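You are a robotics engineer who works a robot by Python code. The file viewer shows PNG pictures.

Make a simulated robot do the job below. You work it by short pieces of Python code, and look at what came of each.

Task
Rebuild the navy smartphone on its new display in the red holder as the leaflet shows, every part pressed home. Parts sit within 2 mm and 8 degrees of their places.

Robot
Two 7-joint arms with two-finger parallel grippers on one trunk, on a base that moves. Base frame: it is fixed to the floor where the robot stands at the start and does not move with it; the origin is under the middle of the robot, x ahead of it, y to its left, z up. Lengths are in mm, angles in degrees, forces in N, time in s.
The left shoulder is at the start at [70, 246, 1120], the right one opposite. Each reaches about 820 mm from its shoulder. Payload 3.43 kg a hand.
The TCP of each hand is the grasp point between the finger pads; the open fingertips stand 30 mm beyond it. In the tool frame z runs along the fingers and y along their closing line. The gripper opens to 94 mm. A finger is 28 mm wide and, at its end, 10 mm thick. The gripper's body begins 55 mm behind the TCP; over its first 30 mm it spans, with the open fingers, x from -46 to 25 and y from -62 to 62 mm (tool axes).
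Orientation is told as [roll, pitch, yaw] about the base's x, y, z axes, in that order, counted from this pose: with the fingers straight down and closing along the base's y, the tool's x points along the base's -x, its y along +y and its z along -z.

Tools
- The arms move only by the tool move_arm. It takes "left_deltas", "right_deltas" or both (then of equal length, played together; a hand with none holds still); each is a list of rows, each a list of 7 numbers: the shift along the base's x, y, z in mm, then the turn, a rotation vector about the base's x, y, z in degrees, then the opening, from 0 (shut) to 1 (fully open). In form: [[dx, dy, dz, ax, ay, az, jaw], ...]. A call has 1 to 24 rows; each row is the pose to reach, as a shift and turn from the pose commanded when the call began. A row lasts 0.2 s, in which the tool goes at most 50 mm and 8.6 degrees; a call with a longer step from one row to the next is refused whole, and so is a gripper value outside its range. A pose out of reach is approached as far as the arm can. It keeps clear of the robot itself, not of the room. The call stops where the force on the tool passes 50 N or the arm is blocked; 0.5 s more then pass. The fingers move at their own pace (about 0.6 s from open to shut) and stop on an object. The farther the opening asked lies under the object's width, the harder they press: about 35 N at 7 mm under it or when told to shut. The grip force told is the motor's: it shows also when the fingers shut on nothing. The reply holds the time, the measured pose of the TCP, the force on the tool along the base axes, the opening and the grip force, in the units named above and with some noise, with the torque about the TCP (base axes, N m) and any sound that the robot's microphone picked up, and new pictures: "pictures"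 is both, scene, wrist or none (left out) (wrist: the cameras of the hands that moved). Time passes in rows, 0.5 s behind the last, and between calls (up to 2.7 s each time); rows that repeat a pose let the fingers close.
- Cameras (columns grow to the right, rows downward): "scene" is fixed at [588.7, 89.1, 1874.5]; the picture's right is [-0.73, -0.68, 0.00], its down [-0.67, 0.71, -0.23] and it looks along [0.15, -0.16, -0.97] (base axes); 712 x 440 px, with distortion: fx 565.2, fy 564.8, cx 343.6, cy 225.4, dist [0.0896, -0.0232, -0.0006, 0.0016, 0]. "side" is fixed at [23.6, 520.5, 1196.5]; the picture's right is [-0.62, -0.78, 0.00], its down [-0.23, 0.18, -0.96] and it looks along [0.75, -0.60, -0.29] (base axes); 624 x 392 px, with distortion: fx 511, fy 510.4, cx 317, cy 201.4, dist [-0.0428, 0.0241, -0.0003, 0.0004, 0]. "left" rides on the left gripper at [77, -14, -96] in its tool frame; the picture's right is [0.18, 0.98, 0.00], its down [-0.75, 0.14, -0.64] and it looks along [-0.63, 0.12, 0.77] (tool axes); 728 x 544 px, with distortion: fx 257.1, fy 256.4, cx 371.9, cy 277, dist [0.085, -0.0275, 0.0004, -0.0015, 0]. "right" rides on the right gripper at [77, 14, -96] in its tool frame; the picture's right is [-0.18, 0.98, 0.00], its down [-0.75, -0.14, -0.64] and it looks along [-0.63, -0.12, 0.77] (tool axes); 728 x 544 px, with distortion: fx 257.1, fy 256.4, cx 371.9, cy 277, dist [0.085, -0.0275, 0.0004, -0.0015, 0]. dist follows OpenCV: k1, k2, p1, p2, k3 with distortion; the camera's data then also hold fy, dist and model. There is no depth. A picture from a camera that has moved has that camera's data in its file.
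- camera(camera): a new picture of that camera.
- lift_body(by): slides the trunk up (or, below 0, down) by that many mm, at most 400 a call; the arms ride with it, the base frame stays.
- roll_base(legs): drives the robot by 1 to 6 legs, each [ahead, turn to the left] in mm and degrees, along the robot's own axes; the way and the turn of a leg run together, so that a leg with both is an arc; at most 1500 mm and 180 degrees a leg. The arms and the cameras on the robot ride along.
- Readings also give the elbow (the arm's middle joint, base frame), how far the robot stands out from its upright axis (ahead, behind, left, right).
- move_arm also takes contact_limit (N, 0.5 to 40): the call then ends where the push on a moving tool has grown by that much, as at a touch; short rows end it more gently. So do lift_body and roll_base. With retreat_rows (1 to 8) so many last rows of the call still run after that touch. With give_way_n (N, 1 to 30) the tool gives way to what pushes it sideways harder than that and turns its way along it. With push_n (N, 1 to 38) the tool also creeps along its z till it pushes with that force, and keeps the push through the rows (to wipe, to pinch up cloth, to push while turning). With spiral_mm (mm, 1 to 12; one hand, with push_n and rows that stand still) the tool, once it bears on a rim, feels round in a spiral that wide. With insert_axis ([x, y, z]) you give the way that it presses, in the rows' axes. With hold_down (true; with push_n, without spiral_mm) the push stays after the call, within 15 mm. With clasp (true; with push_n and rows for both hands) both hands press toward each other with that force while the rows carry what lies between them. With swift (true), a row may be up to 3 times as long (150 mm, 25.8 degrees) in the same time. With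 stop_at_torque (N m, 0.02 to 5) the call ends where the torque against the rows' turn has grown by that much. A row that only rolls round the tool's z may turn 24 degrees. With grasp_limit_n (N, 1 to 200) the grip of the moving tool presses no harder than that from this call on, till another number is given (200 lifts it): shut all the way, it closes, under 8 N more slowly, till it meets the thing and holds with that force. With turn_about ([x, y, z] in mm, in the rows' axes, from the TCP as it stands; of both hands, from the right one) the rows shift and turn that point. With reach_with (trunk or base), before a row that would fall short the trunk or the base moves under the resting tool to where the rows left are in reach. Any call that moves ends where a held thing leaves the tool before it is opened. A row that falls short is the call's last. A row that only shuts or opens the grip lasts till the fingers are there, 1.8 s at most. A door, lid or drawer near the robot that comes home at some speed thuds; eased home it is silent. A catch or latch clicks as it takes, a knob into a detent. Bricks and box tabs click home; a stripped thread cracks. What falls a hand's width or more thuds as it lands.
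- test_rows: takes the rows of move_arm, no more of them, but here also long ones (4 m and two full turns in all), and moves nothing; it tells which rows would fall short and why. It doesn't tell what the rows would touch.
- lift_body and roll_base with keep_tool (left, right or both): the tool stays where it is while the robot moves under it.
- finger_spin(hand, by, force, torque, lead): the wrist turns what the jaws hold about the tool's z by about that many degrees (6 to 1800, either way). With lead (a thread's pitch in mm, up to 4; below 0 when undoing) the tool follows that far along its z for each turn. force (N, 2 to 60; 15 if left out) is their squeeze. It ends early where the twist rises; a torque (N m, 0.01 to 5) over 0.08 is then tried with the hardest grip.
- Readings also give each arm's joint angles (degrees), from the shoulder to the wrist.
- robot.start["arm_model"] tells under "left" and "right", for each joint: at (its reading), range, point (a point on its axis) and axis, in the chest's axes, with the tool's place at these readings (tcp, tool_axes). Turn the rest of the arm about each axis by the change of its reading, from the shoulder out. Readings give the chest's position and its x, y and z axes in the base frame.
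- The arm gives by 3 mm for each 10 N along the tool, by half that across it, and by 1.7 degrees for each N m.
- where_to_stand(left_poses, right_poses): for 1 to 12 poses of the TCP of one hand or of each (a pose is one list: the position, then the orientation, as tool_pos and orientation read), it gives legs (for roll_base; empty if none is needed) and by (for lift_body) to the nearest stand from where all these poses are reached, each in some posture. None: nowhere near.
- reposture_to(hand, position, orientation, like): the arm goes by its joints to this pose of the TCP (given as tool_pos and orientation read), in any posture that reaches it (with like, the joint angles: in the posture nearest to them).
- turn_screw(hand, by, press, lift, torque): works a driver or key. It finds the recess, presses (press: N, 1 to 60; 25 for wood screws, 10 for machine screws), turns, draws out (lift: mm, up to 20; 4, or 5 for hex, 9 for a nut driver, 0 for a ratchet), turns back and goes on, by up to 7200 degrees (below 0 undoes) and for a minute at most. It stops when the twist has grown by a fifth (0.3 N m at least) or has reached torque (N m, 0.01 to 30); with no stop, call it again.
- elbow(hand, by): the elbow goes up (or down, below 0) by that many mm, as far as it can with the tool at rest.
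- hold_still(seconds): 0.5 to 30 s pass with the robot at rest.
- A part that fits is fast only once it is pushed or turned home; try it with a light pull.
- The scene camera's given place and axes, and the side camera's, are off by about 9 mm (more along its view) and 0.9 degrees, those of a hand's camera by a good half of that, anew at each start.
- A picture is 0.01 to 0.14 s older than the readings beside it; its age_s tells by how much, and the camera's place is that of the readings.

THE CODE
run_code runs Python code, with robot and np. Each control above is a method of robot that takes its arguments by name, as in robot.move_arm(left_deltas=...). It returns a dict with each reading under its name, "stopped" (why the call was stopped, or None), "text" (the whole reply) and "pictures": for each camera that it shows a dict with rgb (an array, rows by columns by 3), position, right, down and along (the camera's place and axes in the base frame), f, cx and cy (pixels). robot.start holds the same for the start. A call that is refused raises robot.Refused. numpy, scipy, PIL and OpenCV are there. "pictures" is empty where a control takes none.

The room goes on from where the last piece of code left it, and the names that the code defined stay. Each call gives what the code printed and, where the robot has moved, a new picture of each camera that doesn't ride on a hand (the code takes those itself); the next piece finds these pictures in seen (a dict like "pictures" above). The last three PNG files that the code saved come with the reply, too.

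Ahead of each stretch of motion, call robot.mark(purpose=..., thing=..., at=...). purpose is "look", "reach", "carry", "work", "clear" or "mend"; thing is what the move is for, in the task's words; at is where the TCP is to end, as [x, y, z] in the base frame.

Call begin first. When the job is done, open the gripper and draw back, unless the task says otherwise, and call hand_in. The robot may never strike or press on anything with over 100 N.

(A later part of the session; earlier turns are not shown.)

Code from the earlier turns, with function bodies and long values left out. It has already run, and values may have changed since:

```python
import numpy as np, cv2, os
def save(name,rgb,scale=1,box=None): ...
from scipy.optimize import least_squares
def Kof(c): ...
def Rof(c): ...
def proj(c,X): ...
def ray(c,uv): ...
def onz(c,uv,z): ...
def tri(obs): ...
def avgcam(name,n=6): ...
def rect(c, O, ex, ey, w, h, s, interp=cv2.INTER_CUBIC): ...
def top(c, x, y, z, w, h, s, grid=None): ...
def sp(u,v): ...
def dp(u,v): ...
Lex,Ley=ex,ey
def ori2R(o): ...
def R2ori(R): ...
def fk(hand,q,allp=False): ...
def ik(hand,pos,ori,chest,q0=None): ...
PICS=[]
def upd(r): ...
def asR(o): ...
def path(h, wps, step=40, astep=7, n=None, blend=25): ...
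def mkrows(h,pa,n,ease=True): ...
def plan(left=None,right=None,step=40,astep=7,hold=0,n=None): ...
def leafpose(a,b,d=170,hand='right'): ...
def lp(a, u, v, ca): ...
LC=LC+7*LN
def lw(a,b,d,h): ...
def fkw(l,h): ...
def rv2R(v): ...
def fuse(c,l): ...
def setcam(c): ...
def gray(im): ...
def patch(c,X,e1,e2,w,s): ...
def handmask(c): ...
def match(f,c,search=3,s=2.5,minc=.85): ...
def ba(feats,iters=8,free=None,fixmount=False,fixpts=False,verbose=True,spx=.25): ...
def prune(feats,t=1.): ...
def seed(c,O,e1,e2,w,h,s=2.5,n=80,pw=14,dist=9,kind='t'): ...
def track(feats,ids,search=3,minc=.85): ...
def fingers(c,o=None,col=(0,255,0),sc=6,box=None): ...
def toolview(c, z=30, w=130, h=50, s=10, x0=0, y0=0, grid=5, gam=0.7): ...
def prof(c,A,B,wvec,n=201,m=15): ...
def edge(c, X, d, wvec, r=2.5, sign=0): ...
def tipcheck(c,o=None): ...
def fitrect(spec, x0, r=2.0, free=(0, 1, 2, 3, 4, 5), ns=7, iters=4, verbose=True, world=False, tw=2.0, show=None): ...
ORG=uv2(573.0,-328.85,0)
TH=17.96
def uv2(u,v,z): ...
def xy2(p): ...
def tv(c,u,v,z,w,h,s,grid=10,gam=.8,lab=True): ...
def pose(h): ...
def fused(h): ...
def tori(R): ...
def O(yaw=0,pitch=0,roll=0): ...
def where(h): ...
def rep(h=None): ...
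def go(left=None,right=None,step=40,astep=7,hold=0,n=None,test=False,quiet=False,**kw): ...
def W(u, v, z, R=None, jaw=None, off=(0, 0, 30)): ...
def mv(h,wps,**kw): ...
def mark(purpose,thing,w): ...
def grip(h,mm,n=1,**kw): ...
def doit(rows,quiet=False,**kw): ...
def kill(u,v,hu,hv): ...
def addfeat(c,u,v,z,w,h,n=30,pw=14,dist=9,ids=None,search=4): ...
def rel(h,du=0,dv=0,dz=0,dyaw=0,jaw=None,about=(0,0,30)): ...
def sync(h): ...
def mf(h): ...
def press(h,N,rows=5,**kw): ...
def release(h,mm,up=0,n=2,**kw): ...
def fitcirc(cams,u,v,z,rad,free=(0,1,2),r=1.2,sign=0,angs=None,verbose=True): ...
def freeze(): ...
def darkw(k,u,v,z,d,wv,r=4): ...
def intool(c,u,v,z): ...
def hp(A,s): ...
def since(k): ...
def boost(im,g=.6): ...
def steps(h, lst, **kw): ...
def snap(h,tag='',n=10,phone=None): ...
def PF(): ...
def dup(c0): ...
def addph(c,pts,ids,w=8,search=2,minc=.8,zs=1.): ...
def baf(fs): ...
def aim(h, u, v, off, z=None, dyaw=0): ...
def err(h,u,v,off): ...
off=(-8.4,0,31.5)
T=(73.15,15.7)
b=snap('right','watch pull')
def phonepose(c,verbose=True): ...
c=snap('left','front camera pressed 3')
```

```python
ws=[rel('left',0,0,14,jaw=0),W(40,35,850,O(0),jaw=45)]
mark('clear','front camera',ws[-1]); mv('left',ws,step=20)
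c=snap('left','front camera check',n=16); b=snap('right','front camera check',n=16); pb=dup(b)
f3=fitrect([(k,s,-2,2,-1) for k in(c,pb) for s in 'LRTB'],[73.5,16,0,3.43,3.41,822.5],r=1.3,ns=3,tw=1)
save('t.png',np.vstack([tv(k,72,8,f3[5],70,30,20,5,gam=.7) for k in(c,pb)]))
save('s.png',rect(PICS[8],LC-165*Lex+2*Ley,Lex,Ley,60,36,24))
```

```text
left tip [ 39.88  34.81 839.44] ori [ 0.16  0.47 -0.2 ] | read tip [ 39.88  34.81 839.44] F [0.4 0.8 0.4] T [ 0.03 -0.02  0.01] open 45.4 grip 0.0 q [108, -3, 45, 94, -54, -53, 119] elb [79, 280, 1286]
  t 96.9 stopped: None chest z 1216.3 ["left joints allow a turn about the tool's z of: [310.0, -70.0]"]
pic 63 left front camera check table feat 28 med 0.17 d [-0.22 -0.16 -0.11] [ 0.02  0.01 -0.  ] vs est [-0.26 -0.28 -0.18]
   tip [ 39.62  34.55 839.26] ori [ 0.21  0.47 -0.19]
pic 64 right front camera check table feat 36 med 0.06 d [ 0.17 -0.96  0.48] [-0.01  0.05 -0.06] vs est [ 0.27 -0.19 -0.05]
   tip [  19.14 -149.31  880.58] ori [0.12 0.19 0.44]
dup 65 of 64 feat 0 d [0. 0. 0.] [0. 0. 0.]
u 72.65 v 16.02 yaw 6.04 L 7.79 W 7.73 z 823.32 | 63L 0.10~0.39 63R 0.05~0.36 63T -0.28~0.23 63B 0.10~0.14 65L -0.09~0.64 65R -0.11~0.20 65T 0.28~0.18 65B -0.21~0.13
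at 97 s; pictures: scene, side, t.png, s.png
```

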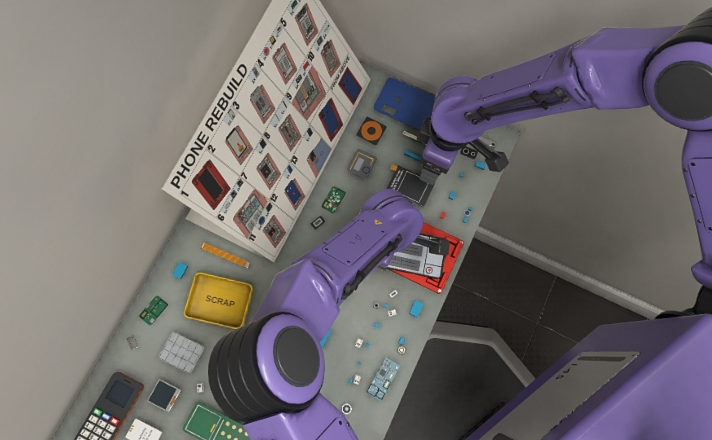

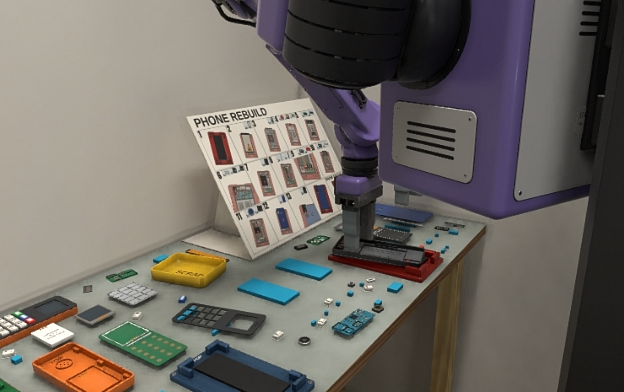

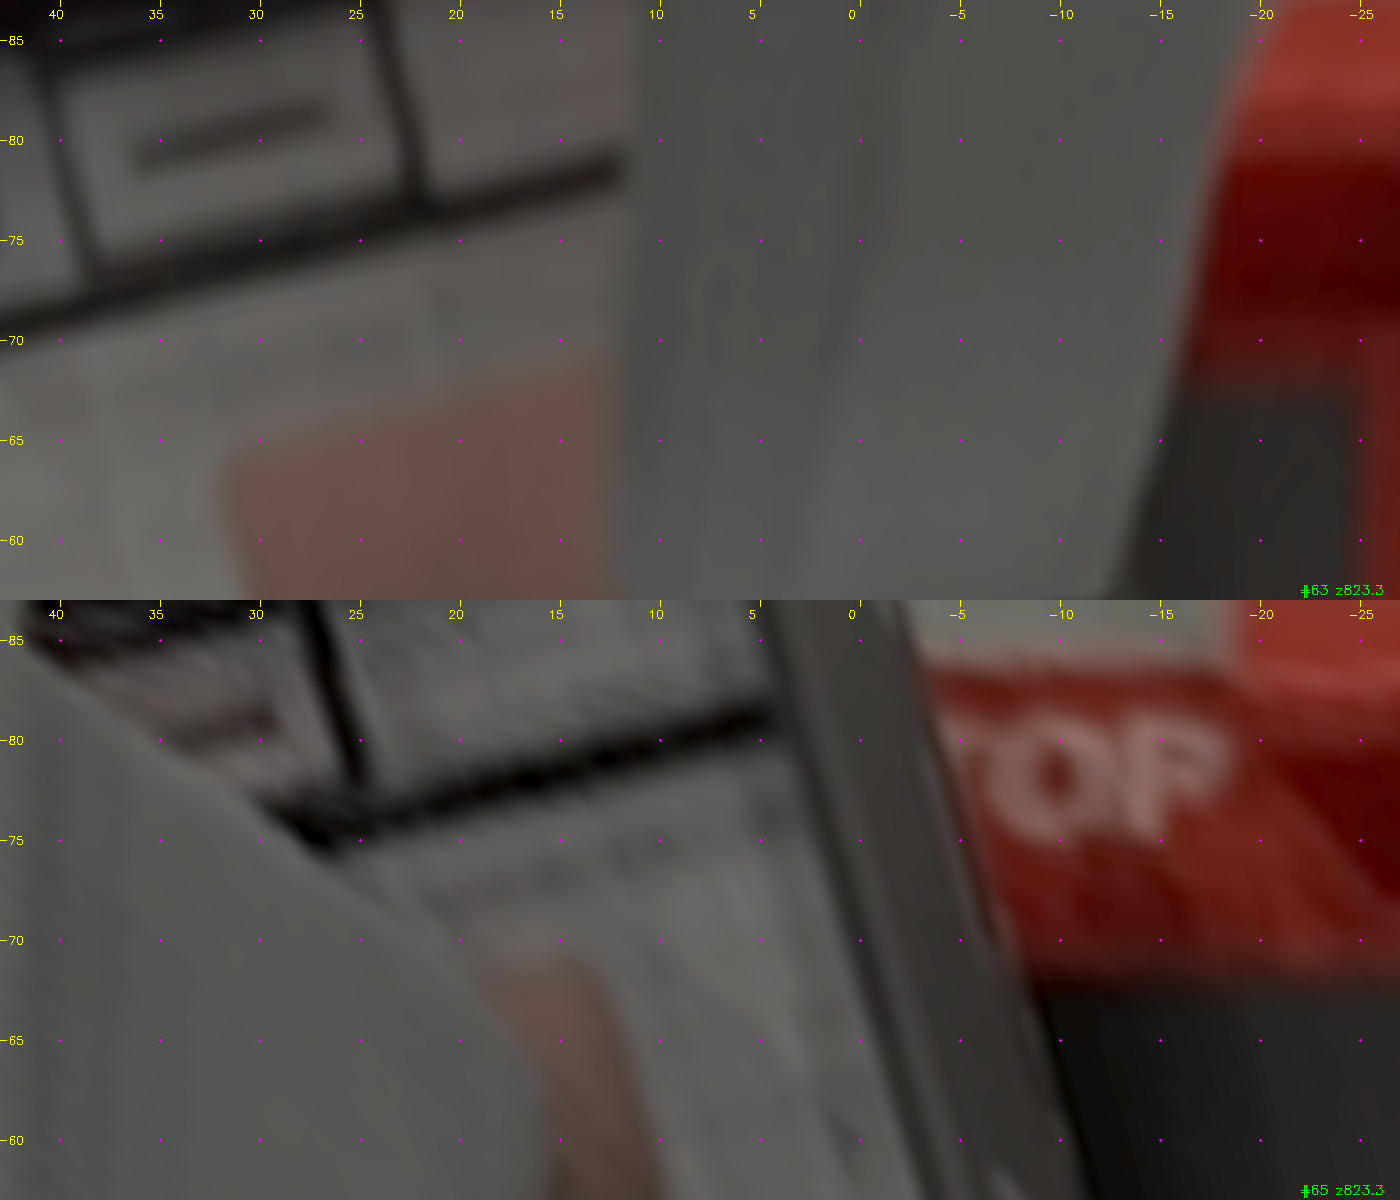

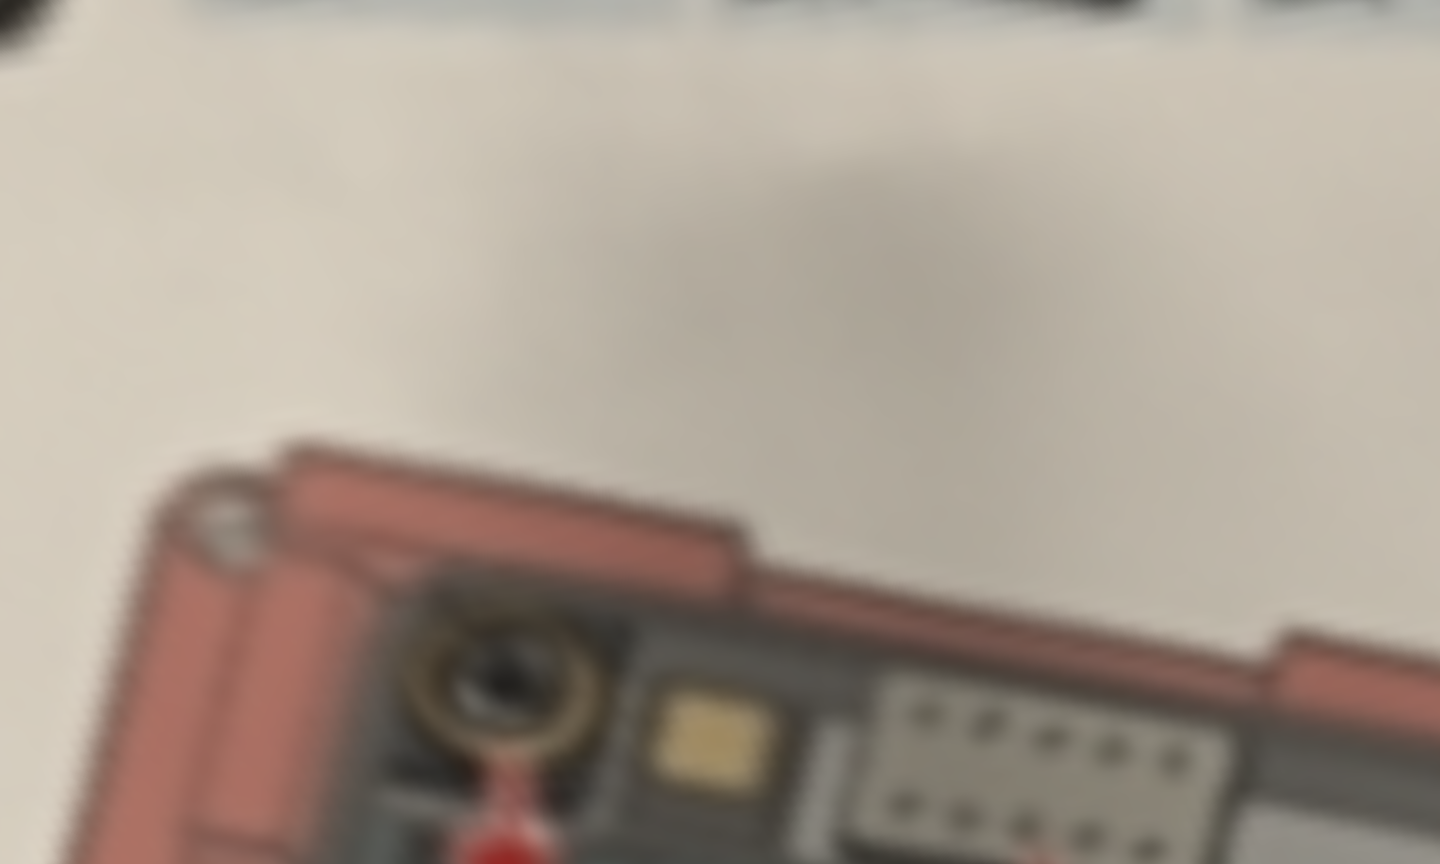

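```python
S1=avgcam('scene',8); S1.update({k:PICS[14][k] for k in('position','right','down','along','hand','id')})
D1=avgcam('side',8); D1.update({k:PICS[15][k] for k in('position','right','down','along','hand','id')})
save('t.png',np.hstack([tv(k,5,10,824,150,220,3.5,10) for k in(63,64,S1)]))
save('s.png',D1['rgb'],11,(318,215,458,290))
save('a.png',np.hstack([PICS[63]['rgb'],PICS[64]['rgb']])[:400][::-1,::-1],1.2)
```

```text
at 97 s; pictures: t.png, s.png, a.png
```

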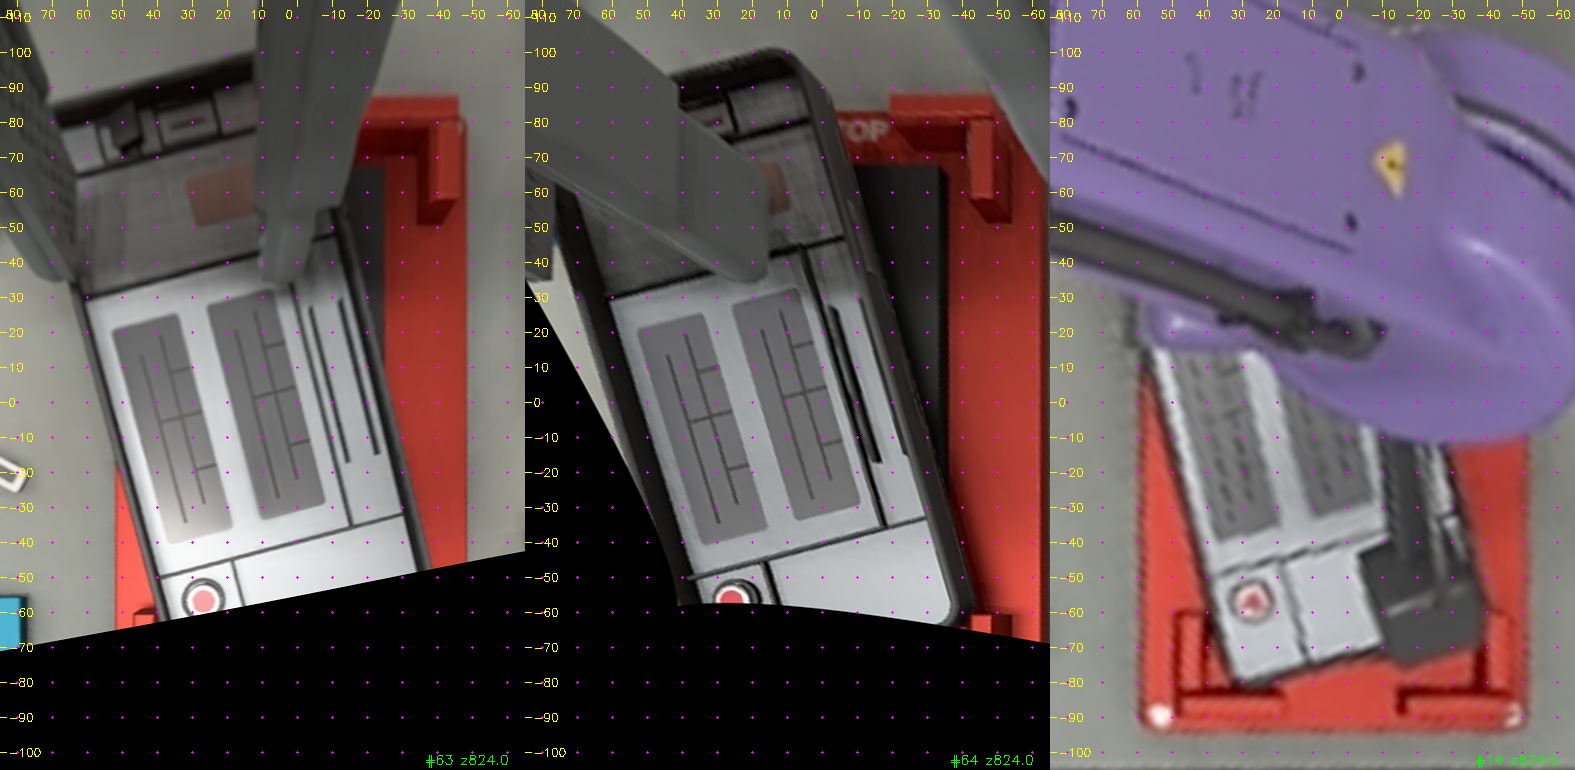

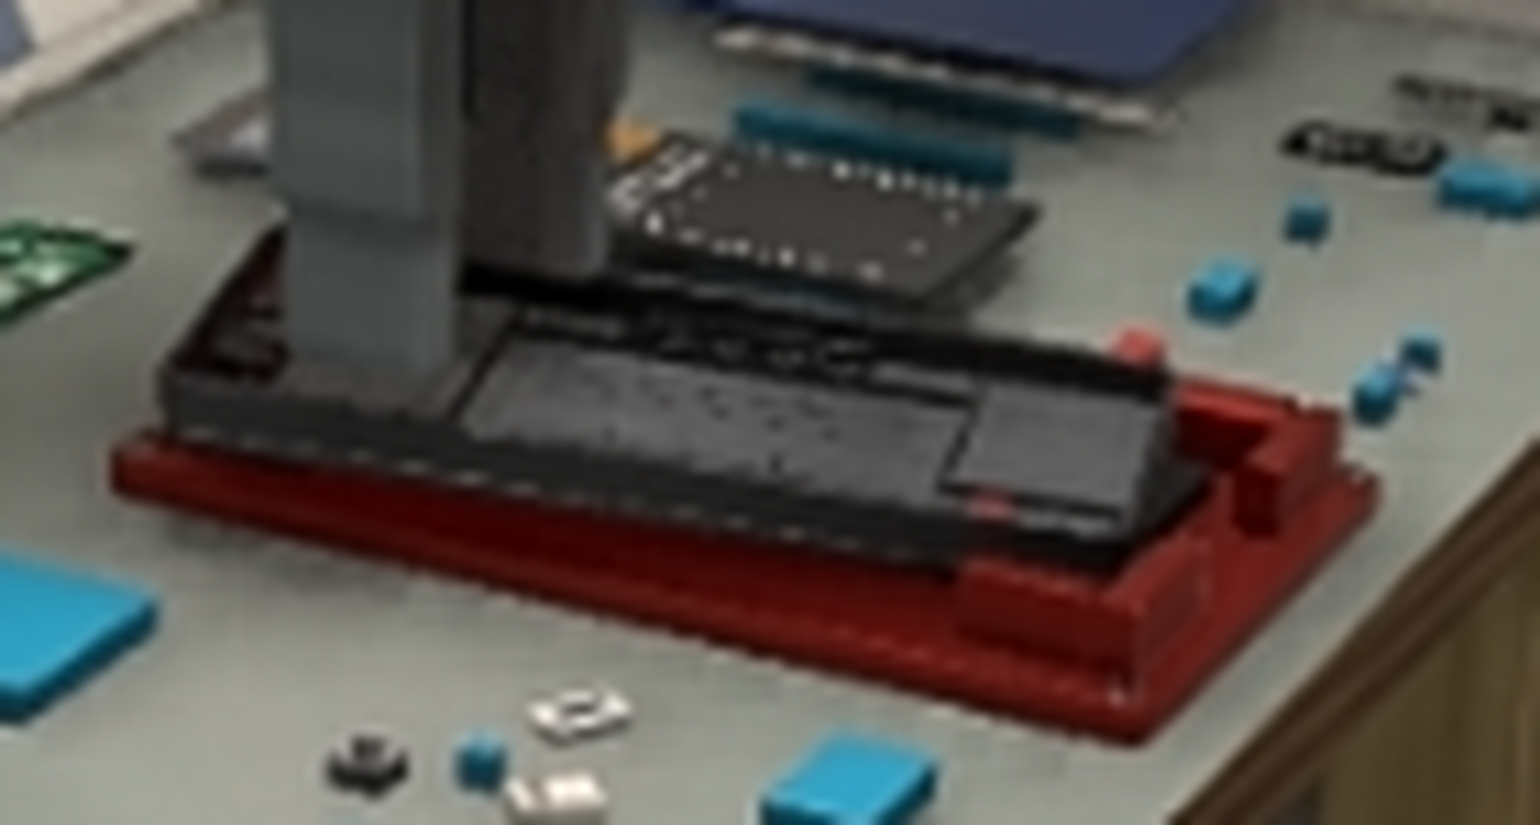

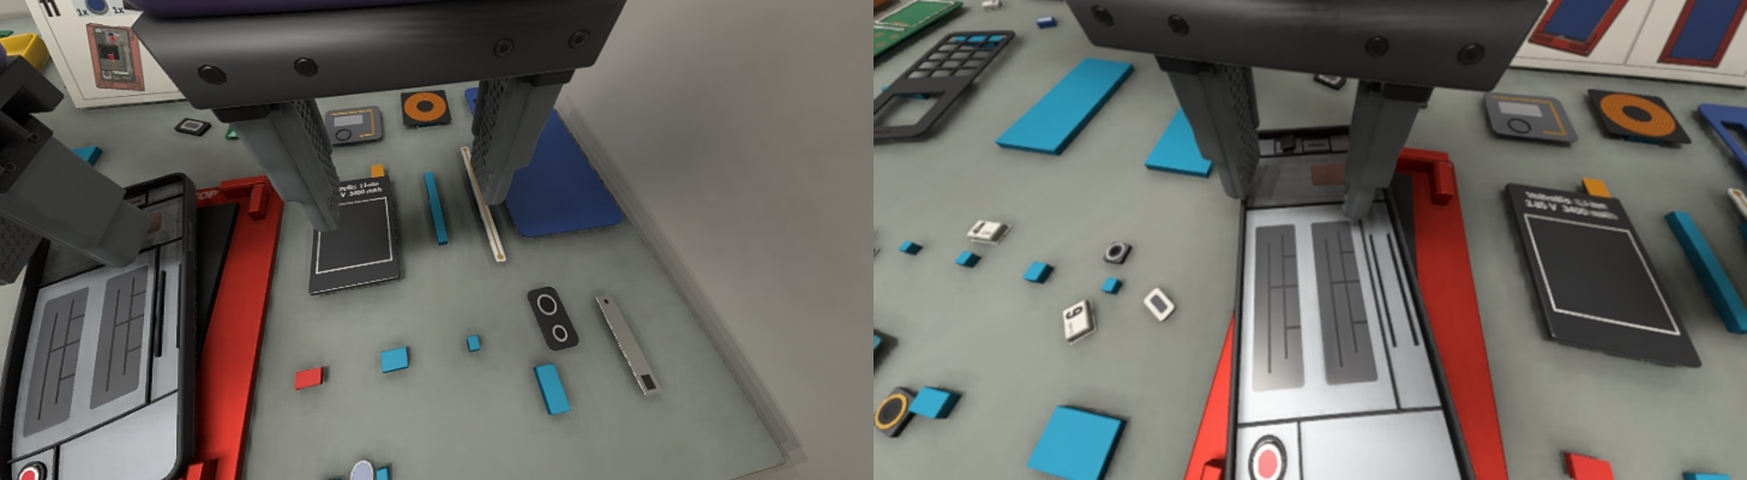

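```python
def Tof(p):
    # phone pose p=[du,dv,dz,rx,ry,rz] (table axes, about the point (0,0,819)) -> world R,t
    Rz=rv2R([0,0,TH]); R=Rz@rv2R(p[3:])@Rz.T; C=uv2(0,0,819); return R,C+Rz@p[:3]-R@C
def virt(c,p):
    c=PICS[c] if isinstance(c,(int,np.integer)) else c
    R,t=Tof(p); v=dict(c); v['position']=R.T@(c['position']-t)
    for k in('right','down','along'): v[k]=R.T@c[k]
    if 'P' in c: v['P']=R.T@(c['P']-t); v['R']=R.T@c['R']
    return v
def fitpose(obs,p0,sig=(50,50,50,20,20,20),spx=.12):
    def r(p):
        R,t=Tof(p); return np.r_[np.concatenate([(proj(c,R@X+t)[0]-uv)/spx for c,X,uv in obs]),(p-p0)/sig]
    s=least_squares(r,np.array(p0,float),loss='soft_l1'); return s.x,np.std(s.fun[:-6])*spx
def trackpose(cams,p,search=3,sig=(50,50,50,20,20,20)):
    for it in range(3):
        obs=[]
        for c in cams:
            v=virt(c,p)
            for f in PF():
                if len(f['obs'])>=2 and not f.get('dead'):
                    m=match(f,v,search if it==0 else 1.5,minc=.8)
                    if m is not None: obs.append((c,f['X'],m))
        p,e=fitpose(obs,p,sig)
    print('phone pose',p,'n',len(obs),'rms %.2f'%e); return p
A,B=PICS[63],PICS[64]
man=[(A,(-57.7,25.8,821.3),(-56.4,27)),(A,(-48.3,-21,820),(-35.6,-14.7)),(A,(33.5,36.9,820),(29.9,59.9)),(A,(-48.3,36.9,820),(-49.9,39.3)),(B,(33.5,-21,820),(45,5.9)),(B,(-48.3,-21,820),(-35.6,-17.6)),(B,(33.5,36.9,820),(30.1,60.7))]
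p,e=fitpose([(c,uv2(*X),proj(c,uv2(*y,824))[0]) for c,X,y in man],np.array([7,15,5,0,0,13.]),spx=1); print(p,e)
pm=trackpose([A,B],p)
save('t.png',np.hstack([tv(virt(k,pm),0,0,819,100,190,5.5,10) for k in(63,64)]))
save('s.png',np.hstack([tv(virt(63,pm),72,14,z,36,36,18,5,gam=.55) for z in(820,824)]))
```

```text
[ 6.09 16.28  3.48 -0.86 -3.18 14.27] 0.8570922506116756
phone pose [ 5.6  16.54  3.88  0.54 -2.9  14.66] n 38 rms 0.17
at 97 s; pictures: t.png, s.png
```

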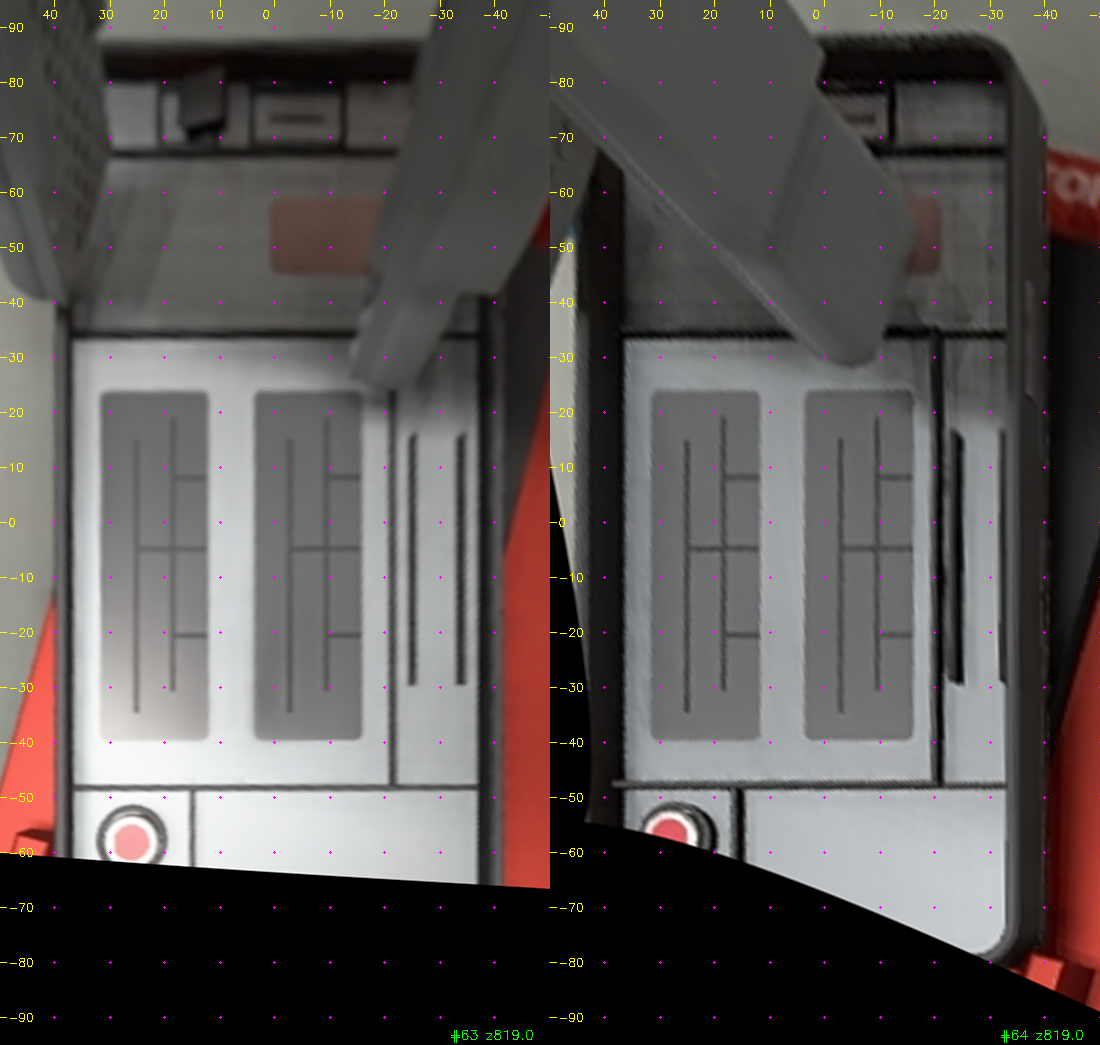

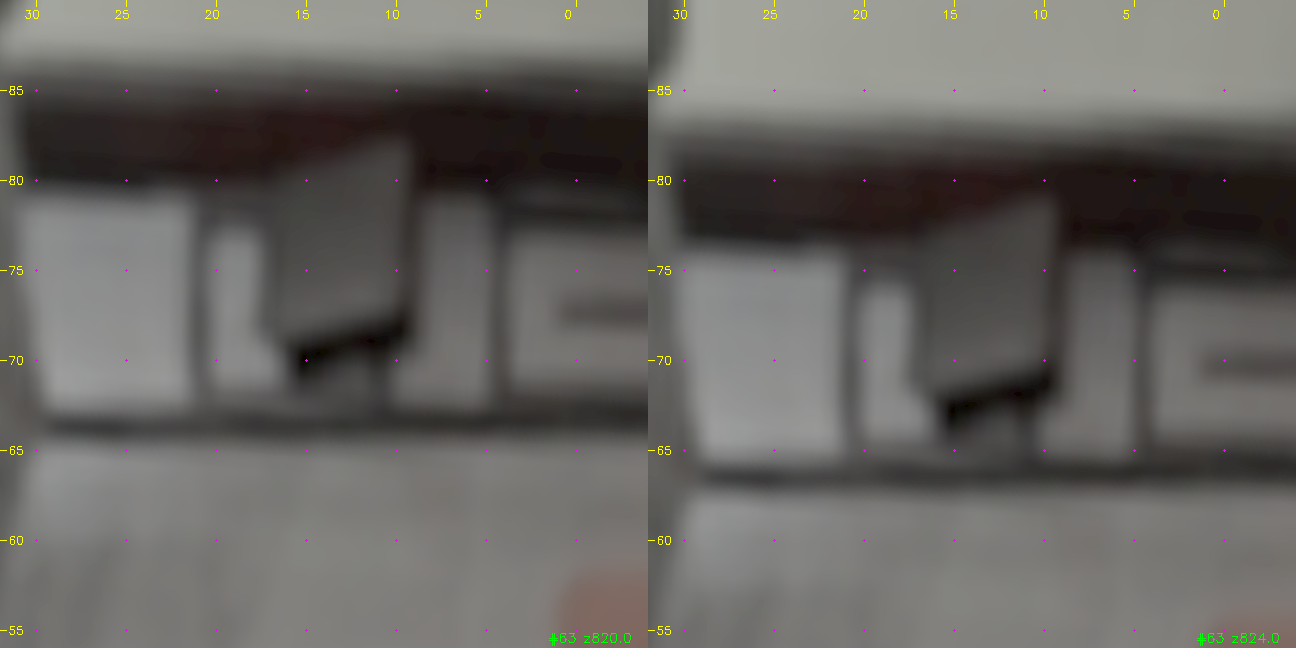

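```python
hold=fitrect([(30,'L',-55,55,1),(30,'R',-55,55,1),(30,'B',-25,25,1),(17,'T',48,50,1),(12,'T',-12,12,1),(13,'T',-10,10,1),(13,'L',-30,50,1),(12,'R',30,55,1),(18,'L',-55,-35,1),(18,'R',-55,-35,1)],[0,0,0,95.5,55.5,808.4],r=1.5,free=(0,1,2,3,4))
rim=fitrect([(30,'L',-55,50,1),(30,'R',-55,50,1),(30,'B',-12,12,1),(37,'B',-12,12,1),(47,'L',-30,50,1),(47,'T',-10,10,1),(30,'T',-10,10,1)],[0,0,0,81.7,38.6,826.4],r=1.2)
Rp,tp=Tof(pm)
def Wp(p,u,v,z,R=None,jaw=None,off=(0,0,30)):
    Rp,tp=Tof(p); w=W(u,v,z,R,jaw,off); return (Rp@w[0]+tp,Rp@w[1],w[2])
ws=[rel('left',-3,-1,5,jaw=60),Wp(pm,0,0,838,jaw=92),Wp(pm,0,0,832,jaw=92)]
mark('mend','phone',Wp(pm,0,0,817.8)); mv('left',ws,step=18,astep=5)
c=snap('left','above phone',phone=False); b=snap('right','above phone')
pm=trackpose([c,b],pm)
save('s.png',np.hstack([tv(virt(k,pm),72,14,822,36,36,18,5,gam=.55) for k in(c,b)]))
```

```text
u -0.35 v 0.08 yaw 0.07 L 191.31 W 111.36 z 808.40 | 30L -0.12~0.11 30R 0.19~0.19 30B 0.01~0.03 17T -0.07~0.03 12T 0.03~0.05 13T 0.15~0.16 13L 0.15~0.11 12R -0.03~0.03 18L 0.01~0.06 18R -0.07~0.03
u -0.15 v 0.01 yaw -0.38 L 162.95 W 75.81 z 827.30 | 30L 0.02~0.24 30R -0.03~0.13 30B 0.03~0.08 37B -0.03~0.52 47L -0.06~0.18 47T 0.31~0.30 30T -0.23~0.09
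left tip [  4.97  16.45 836.  ] ori [ 0.24 -2.94 14.65] | read tip [  5.12  17.38 837.39] F [-0.5  0.7  0.3] T [-0.02 -0.02 -0.04] open 92.3 grip 0.1 q [111, -13, 44, 93, -52, -51, 140] elb [47, 241, 1296]
  t 98.5 stopped: None chest z 1219.3 ["left joints allow a turn about the tool's z of: [330.0, -40.0]"]
pic 66 left above phone table feat 27 med 0.10 d [-0.16 -0.42 -0.51] [-0.    0.06 -0.  ] vs est [0.12 0.26 0.61]
   tip [  5.04  16.79 836.61] ori [ 0.41 -2.88 14.59]
pic 67 right above phone table feat 36 med 0.06 d [ 0.2  -0.97 -0.54] [-0.04  0.05 -0.06] vs est [-0.31  0.14  0.13]
   tip [  18.83 -149.18  880.71] ori [0.1  0.18 0.43]
phone pose [ 5.58 16.54  3.94  0.52 -2.93 14.66] n 43 rms 0.15
at 99 s; pictures: scene, side, s.png
```

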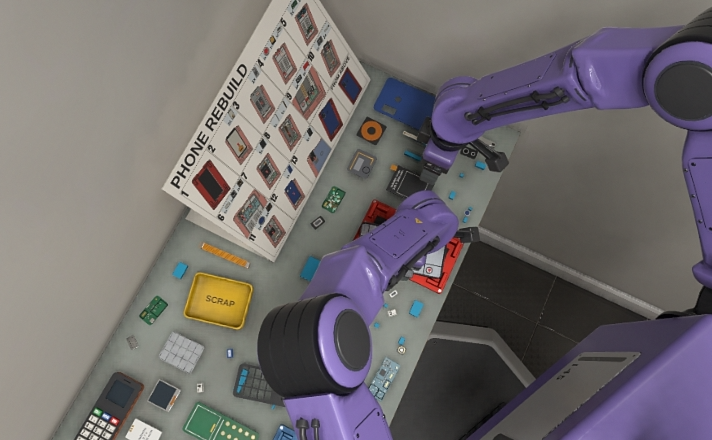

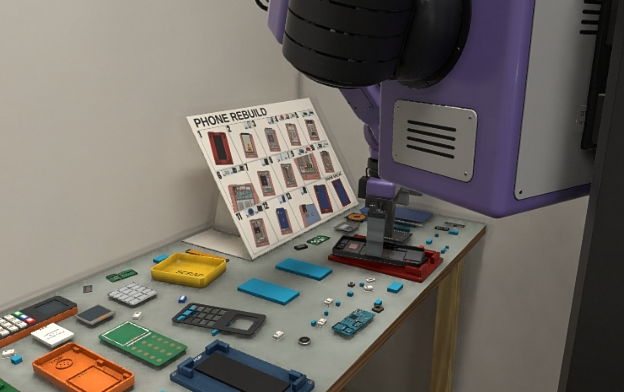

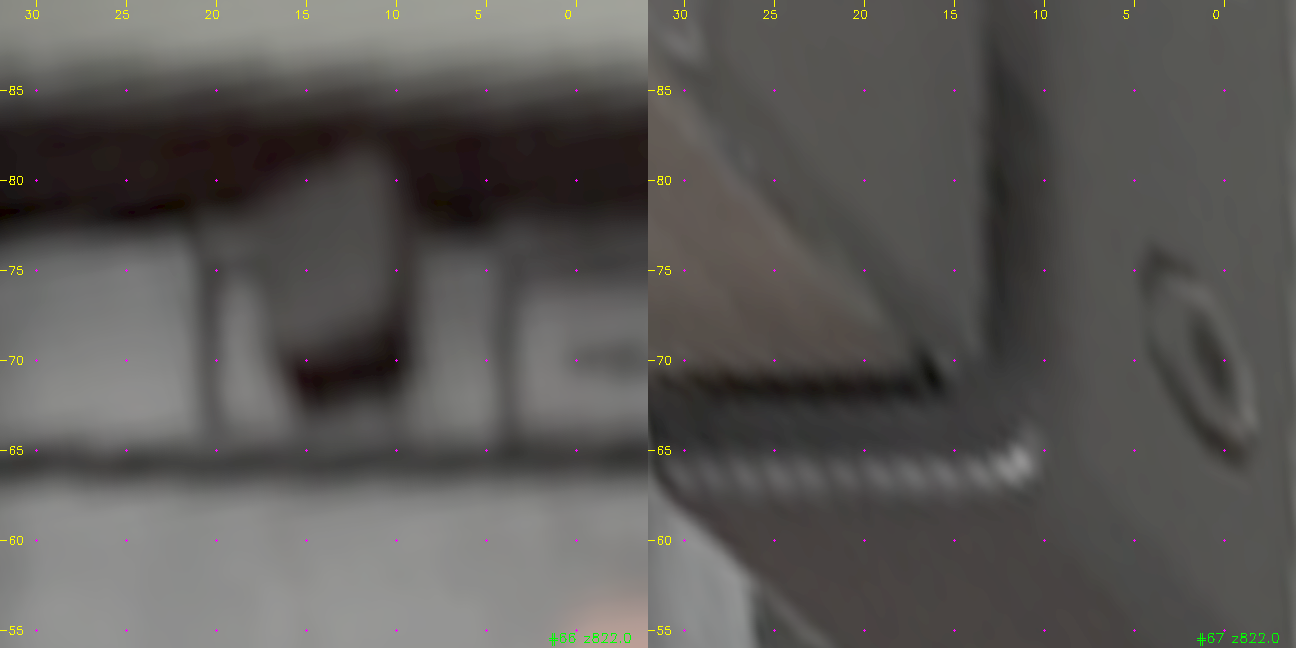

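```python
w=Wp(pm,0,0,817.8,jaw=86); mark('mend','phone',w); mv('left',[w],step=7)
grip('left',0,grasp_limit_n=28)
c=snap('left','phone gripped',phone=False); pm=trackpose([c],pm,sig=(1,1,.3,.5,.5,1))
v=virt(c,pm); print('tool in phone frame',xy2(v['P']+v['R']@[0,0,30]),tori(v['R']))
def carry_to(v,p): Rp,tp=Tof(np.array(p,float)); return (Rp@v['P']+tp,Rp@v['R'],None)
ws=[carry_to(v,[pm[0],pm[1],13,0,-.7,pm[5]]),carry_to(v,[-.2,.05,13,0,0,0]),carry_to(v,[-.2,.05,11,0,0,0])]
mark('mend','phone',carry_to(v,[-.2,0,0,0,0,0])); mv('left',ws,step=6,astep=3.5)
c=snap('left','phone over nest',phone=False); b=snap('right','phone over nest')
p1=trackpose([c,b],np.array([-.2,0,11,0,0,0.]))
save('t.png',np.hstack([tv(k,0,0,830,130,210,5,10) for k in(c,b)]))
```

```text
left tip [  5.65  16.58 821.74] ori [ 0.14 -2.95 14.66] | read tip [  6.69  17.75 821.71] F [-0.1  0.3  1.1] T [ 0.03 -0.03  0.  ] open 86.0 grip 0.1 q [108, -13, 42, 91, -54, -50, 141] elb [48, 236, 1286]
  t 100.0 stopped: None chest z 1220.4 ["left joints allow a turn about the tool's z of: [330.0, -40.0]"]
left tip [  5.65  16.59 821.73] ori [ 0.15 -2.94 14.66] | read tip [  6.28  17.49 821.4 ] F [0.1 0.3 1.1] T [-0.01  0.   -0.03] open 77.3 grip 27.1 q [108, -14, 42, 91, -54, -50, 141] elb [52, 237, 1286]
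  t 100.8 stopped: None chest z 1220.5 ["left joints allow a turn about the tool's z of: [330.0, -40.0]"]
pic 68 left phone gripped table feat 24 med 0.10 d [-0.17 -0.78  0.06] [-0.01 -0.01 -0.01] vs est [ 0.26 -0.12 -0.3 ]
   tip [  5.91  16.46 821.43] ori [ 0.15 -2.95 14.64]
phone pose [ 5.44 16.37  4.18  0.22 -2.63 14.61] n 18 rms 0.15
tool in phone frame [  0.4   -0.03 817.24] [ 0.27 -0.33  0.03]
left tip [  0.12  -0.03 828.27] ori [ 0.25 -0.33  0.02] | read tip [ -1.2   -0.72 828.83] F [-0.8  0.1 -0.7] T [-0.01 -0.01 -0.02] open 77.0 grip 26.8 q [105, -11, 47, 88, -53, -54, 125] elb [58, 244, 1270]
  t 103.0 stopped: None chest z 1217.1 ["left joints allow a turn about the tool's z of: [310.0, -60.0]"]
pic 69 left phone over nest table feat 32 med 0.10 d [ 0.47  0.31 -0.56] [ 0.03  0.02 -0.05] vs est [-0.75 -0.21 -0.14]
   tip [ -0.62  -0.27 828.13] ori [ 0.21 -0.35 -0.04]
pic 70 right phone over nest table feat 36 med 0.06 d [ 0.89 -0.54 -0.26] [-0.02  0.03 -0.06] vs est [-0.18 -0.11  0.01]
   tip [  18.65 -149.28  880.72] ori [0.11 0.17 0.43]
phone pose [-0.89 -0.16 10.64  0.17 -0.32 -0.11] n 34 rms 0.16
at 103 s; pictures: scene, side, t.png
```

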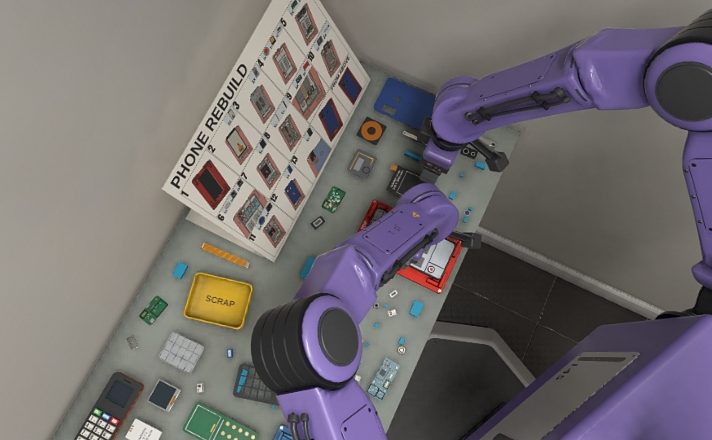

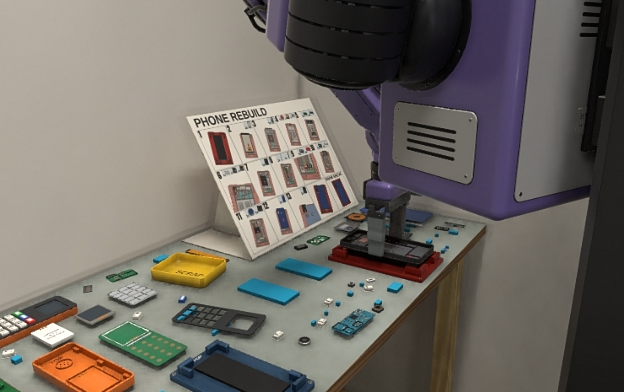

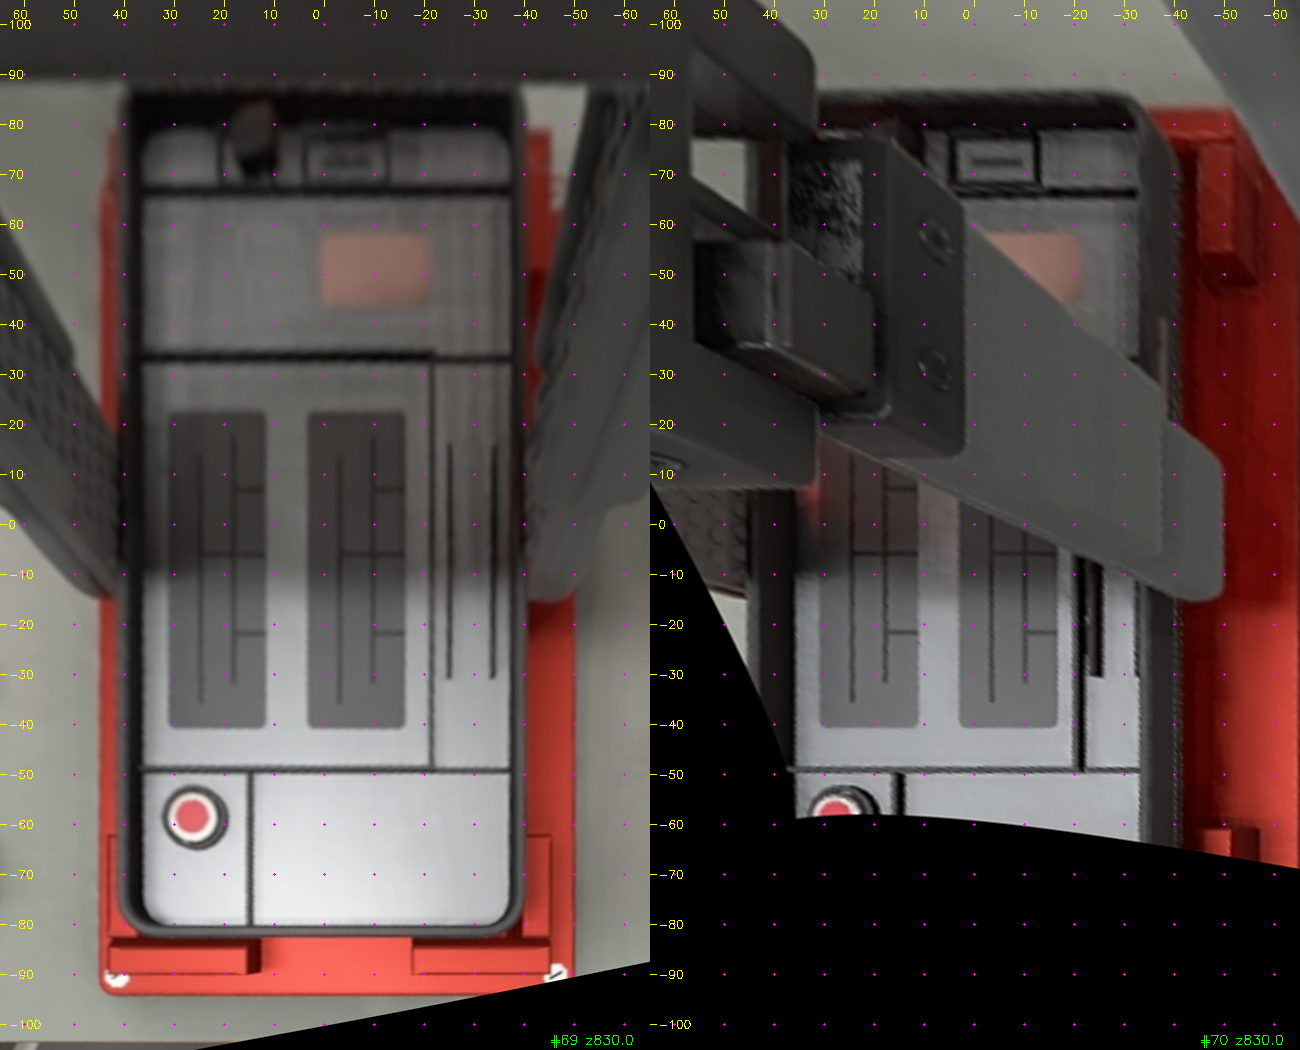

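```python
ws=[rel('left',.6,.2,-2.5,.1),rel('left',.6,.2,-11.6,.1)]
mark('mend','phone',ws[-1]); mv('left',ws,step=2.4,contact_limit=7,hold=2); print(mf('left'))
c=snap('left','phone down',phone=False); p1=trackpose([c],np.array([-.2,0,0,0,0,0.]),sig=(2,2,1,.5,.5,1))
if abs(p1[2])<.8:
    steps('left',[(0,0,.6,0),(0,0,.6,88),(0,0,.6,88),(0,0,8,88),(0,0,20,88)])
    ws=[W(30,8,846,O(0),jaw=45),W(70,14,846,O(0),jaw=40)]
    mark('mend','front camera',ws[-1]); mv('left',ws,step=25)
    c=snap('left','front camera tipped',n=20); b=snap('right','front camera tipped',n=20); pb=dup(b)
    trackpose([b],np.zeros(6))
    save('s.png',np.hstack([tv(k,72,14,822,36,36,20,5,gam=.55) for k in(c,pb)]))
```

```text
left tip [ -0.07  -0.06 816.55] ori [ 0.22 -0.25  0.07] | read tip [ -0.11   0.1  817.8 ] F [ 0.4 -1.2  1.4] T [ 0.02  0.08 -0.01] open 77.0 grip 26.9 q [104, -12, 46, 87, -54, -53, 124] elb [57, 240, 1264]
  t 105.0 stopped: None chest z 1217.1 ["left joints allow a turn about the tool's z of: [310.0, -60.0]"]
[0.26 0.22 1.42]
pic 71 left phone down table feat 29 med 0.07 d [ 0.19  0.05 -0.4 ] [ 0.02  0.02 -0.01] vs est [0.45 0.22 0.77]
   tip [  0.27   0.18 817.32] ori [ 0.26 -0.05  0.07]
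phone pose [-0.08  0.28 -0.05  0.34  0.03  0.05] n 17 rms 0.18
left tip [  0.29   0.11 837.31] ori [ 0.12 -0.1   0.05] | read tip [  0.16  -0.23 837.  ] F [0.4 0.9 0.1] T [ 0.04 -0.    0.  ] open 87.9 grip 0.0 q [106, -10, 47, 90, -53, -54, 125] elb [59, 249, 1278]
  t 106.8 stopped: None chest z 1218.4 ["left joints allow a turn about the tool's z of: [310.0, -60.0]"]
left tip [ 70.03  13.97 845.98] ori [-0.09 -0.01 -0.  ] | read tip [ 70.46  14.11 845.65] F [-0.9  0.5 -0.2] T [-0.03 -0.01 -0.01] open 40.2 grip 0.1 q [105, -2, 47, 86, -51, -58, 115] elb [86, 277, 1273]
  t 108.3 stopped: None chest z 1218.6 ["left joints allow a turn about the tool's z of: [300.0, -80.0]"]
pic 72 left front camera tipped PHONE feat 13 med 0.17 d [-0.25 -0.18 -0.63] [-0.01  0.01 -0.13] vs est [-0.02  0.17 -1.02]
   tip [ 70.02  14.02 844.96] ori [-0.32 -0.03 -0.14]
pic 73 right front camera tipped table feat 18 med 0.06 d [-0.06 -0.13 -0.43] [-0.01  0.01 -0.05] vs est [ 0.07  0.2  -0.02]
   tip [  18.74 -149.08  880.7 ] ori [0.1  0.13 0.46]
dup 74 of 73 feat 29 d [ 0.06 -0.15 -0.1 ] [-0.01 -0.   -0.04]
phone pose [-0.19  0.07  0.23  0.    0.02  0.06] n 30 rms 0.06
at 108 s; pictures: scene, side, s.png
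```

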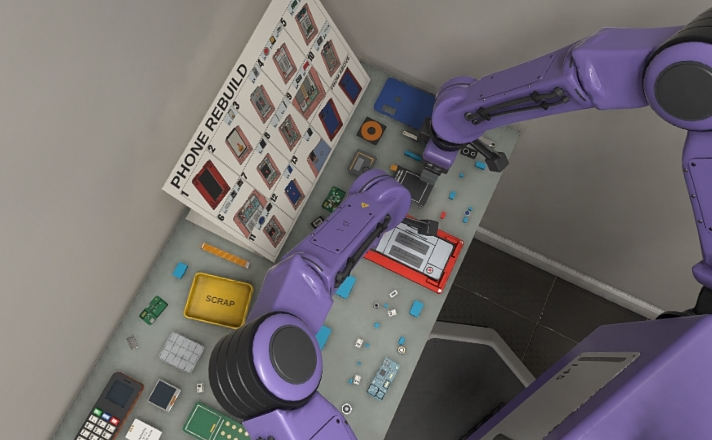

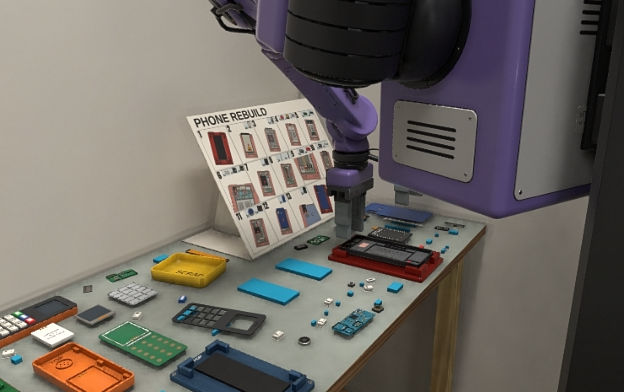

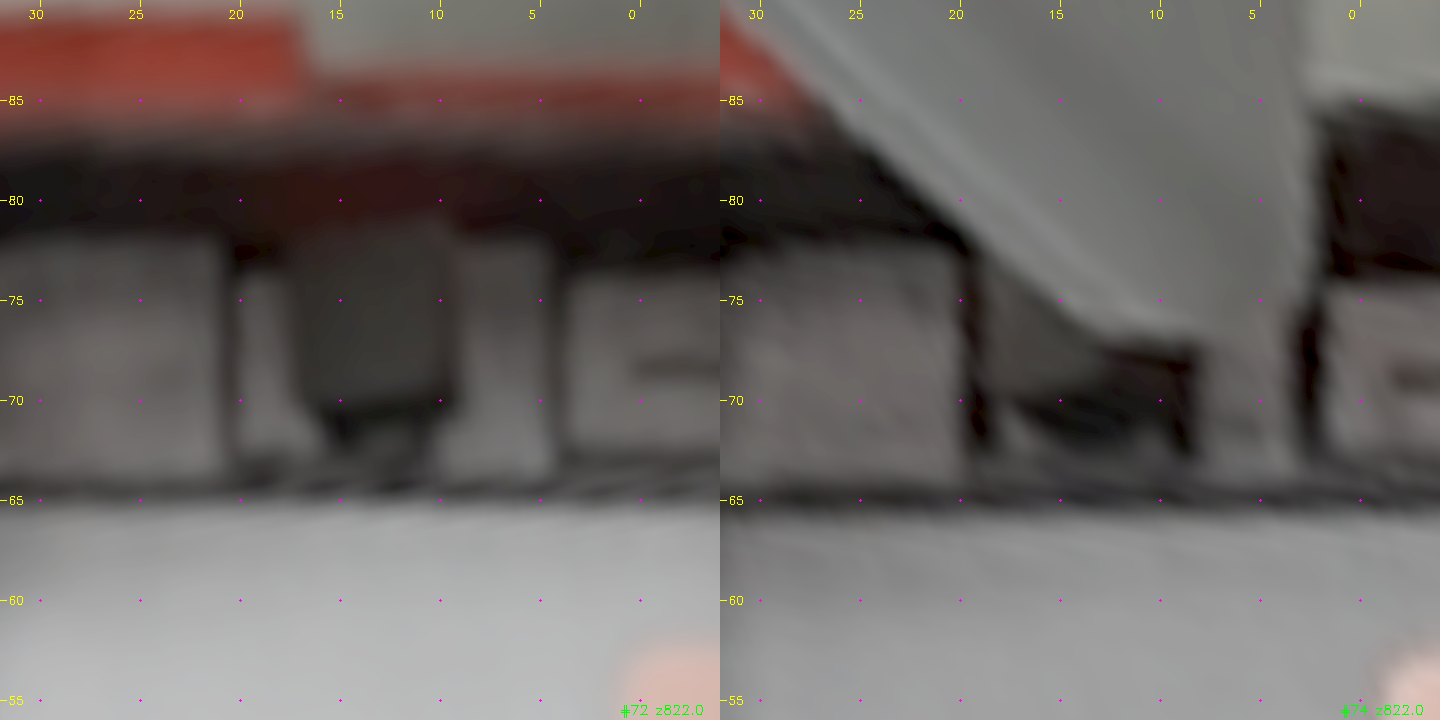

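```python
pmA=np.array([5.58,16.54,3.94,.52,-2.93,14.66]); vA=virt(63,pmA); vB=virt(66,pmA)
man=[(PICS[72],822,[(69.3,16.8),(70.3,9.3),(79,9.7),(77.8,17.3)]),(vA,820,[(70.6,16.5),(72.6,9.6),(82.5,9.3),(80.3,16.8)]),(vB,822,[(70.2,16.3),(72,9.8),(82.3,10.8),(79.5,17.7)]),(PICS[74],822,[(69.8,19.2),(70.8,13.2),None,None])]
sq=np.array([(-1,1,0),(-1,-1,0),(1,-1,0),(1,1,0)])*3.75
def r(p):
    o=[]
    for c,z,pts in man:
        for q,y in zip(sq,pts):
            if y: X=uv2(*(rv2R(p[3:])@q+p[:3])); o+=list(xy2(onz(c,proj(c,X),z))[0,:2]-y)
    return np.array(o)
s=least_squares(r,[73,13,824,0,0,0]); print(s.x,np.std(s.fun)); print(sq@rv2R(s.x[3:]).T+s.x[:3])
RL=rv2R((uv2(1,0,0)-ORG)*-90)@O(0); RR=rv2R((uv2(1,0,0)-ORG)*90)@O(0)
print(xy2(RL[:,2]+ORG),xy2(RR[:,2]+ORG))
for u,v,z in[(90,120,900),(90,60,910),(60,100,910)]:
    wl=[W(u,v+20,z,RL)]; wr=[W(u,v-20,z,RR)]
    go(wl+[W(u,v,z,RL)],wr+[W(u,v-.3,z,RR)],test=True)
```

```text
[ 71.43  12.98 826.38 -17.26 -14.45   0.29] 0.36588185055875805
[[ 67.92  16.41 824.36]
 [ 67.67   9.24 826.57]
 [ 74.94   9.56 828.4 ]
 [ 75.18  16.73 826.2 ]]
[ 0. -1. -0.] [-0.  1. -0.]
{'left_deltas': 15, 'right_deltas': 15} every row is in reach
{'left_deltas': 15, 'right_deltas': 15} every row is in reach
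{'left_deltas': 15, 'right_deltas': 15} every row is in reach
at 108 s; pictures: scene, side
```

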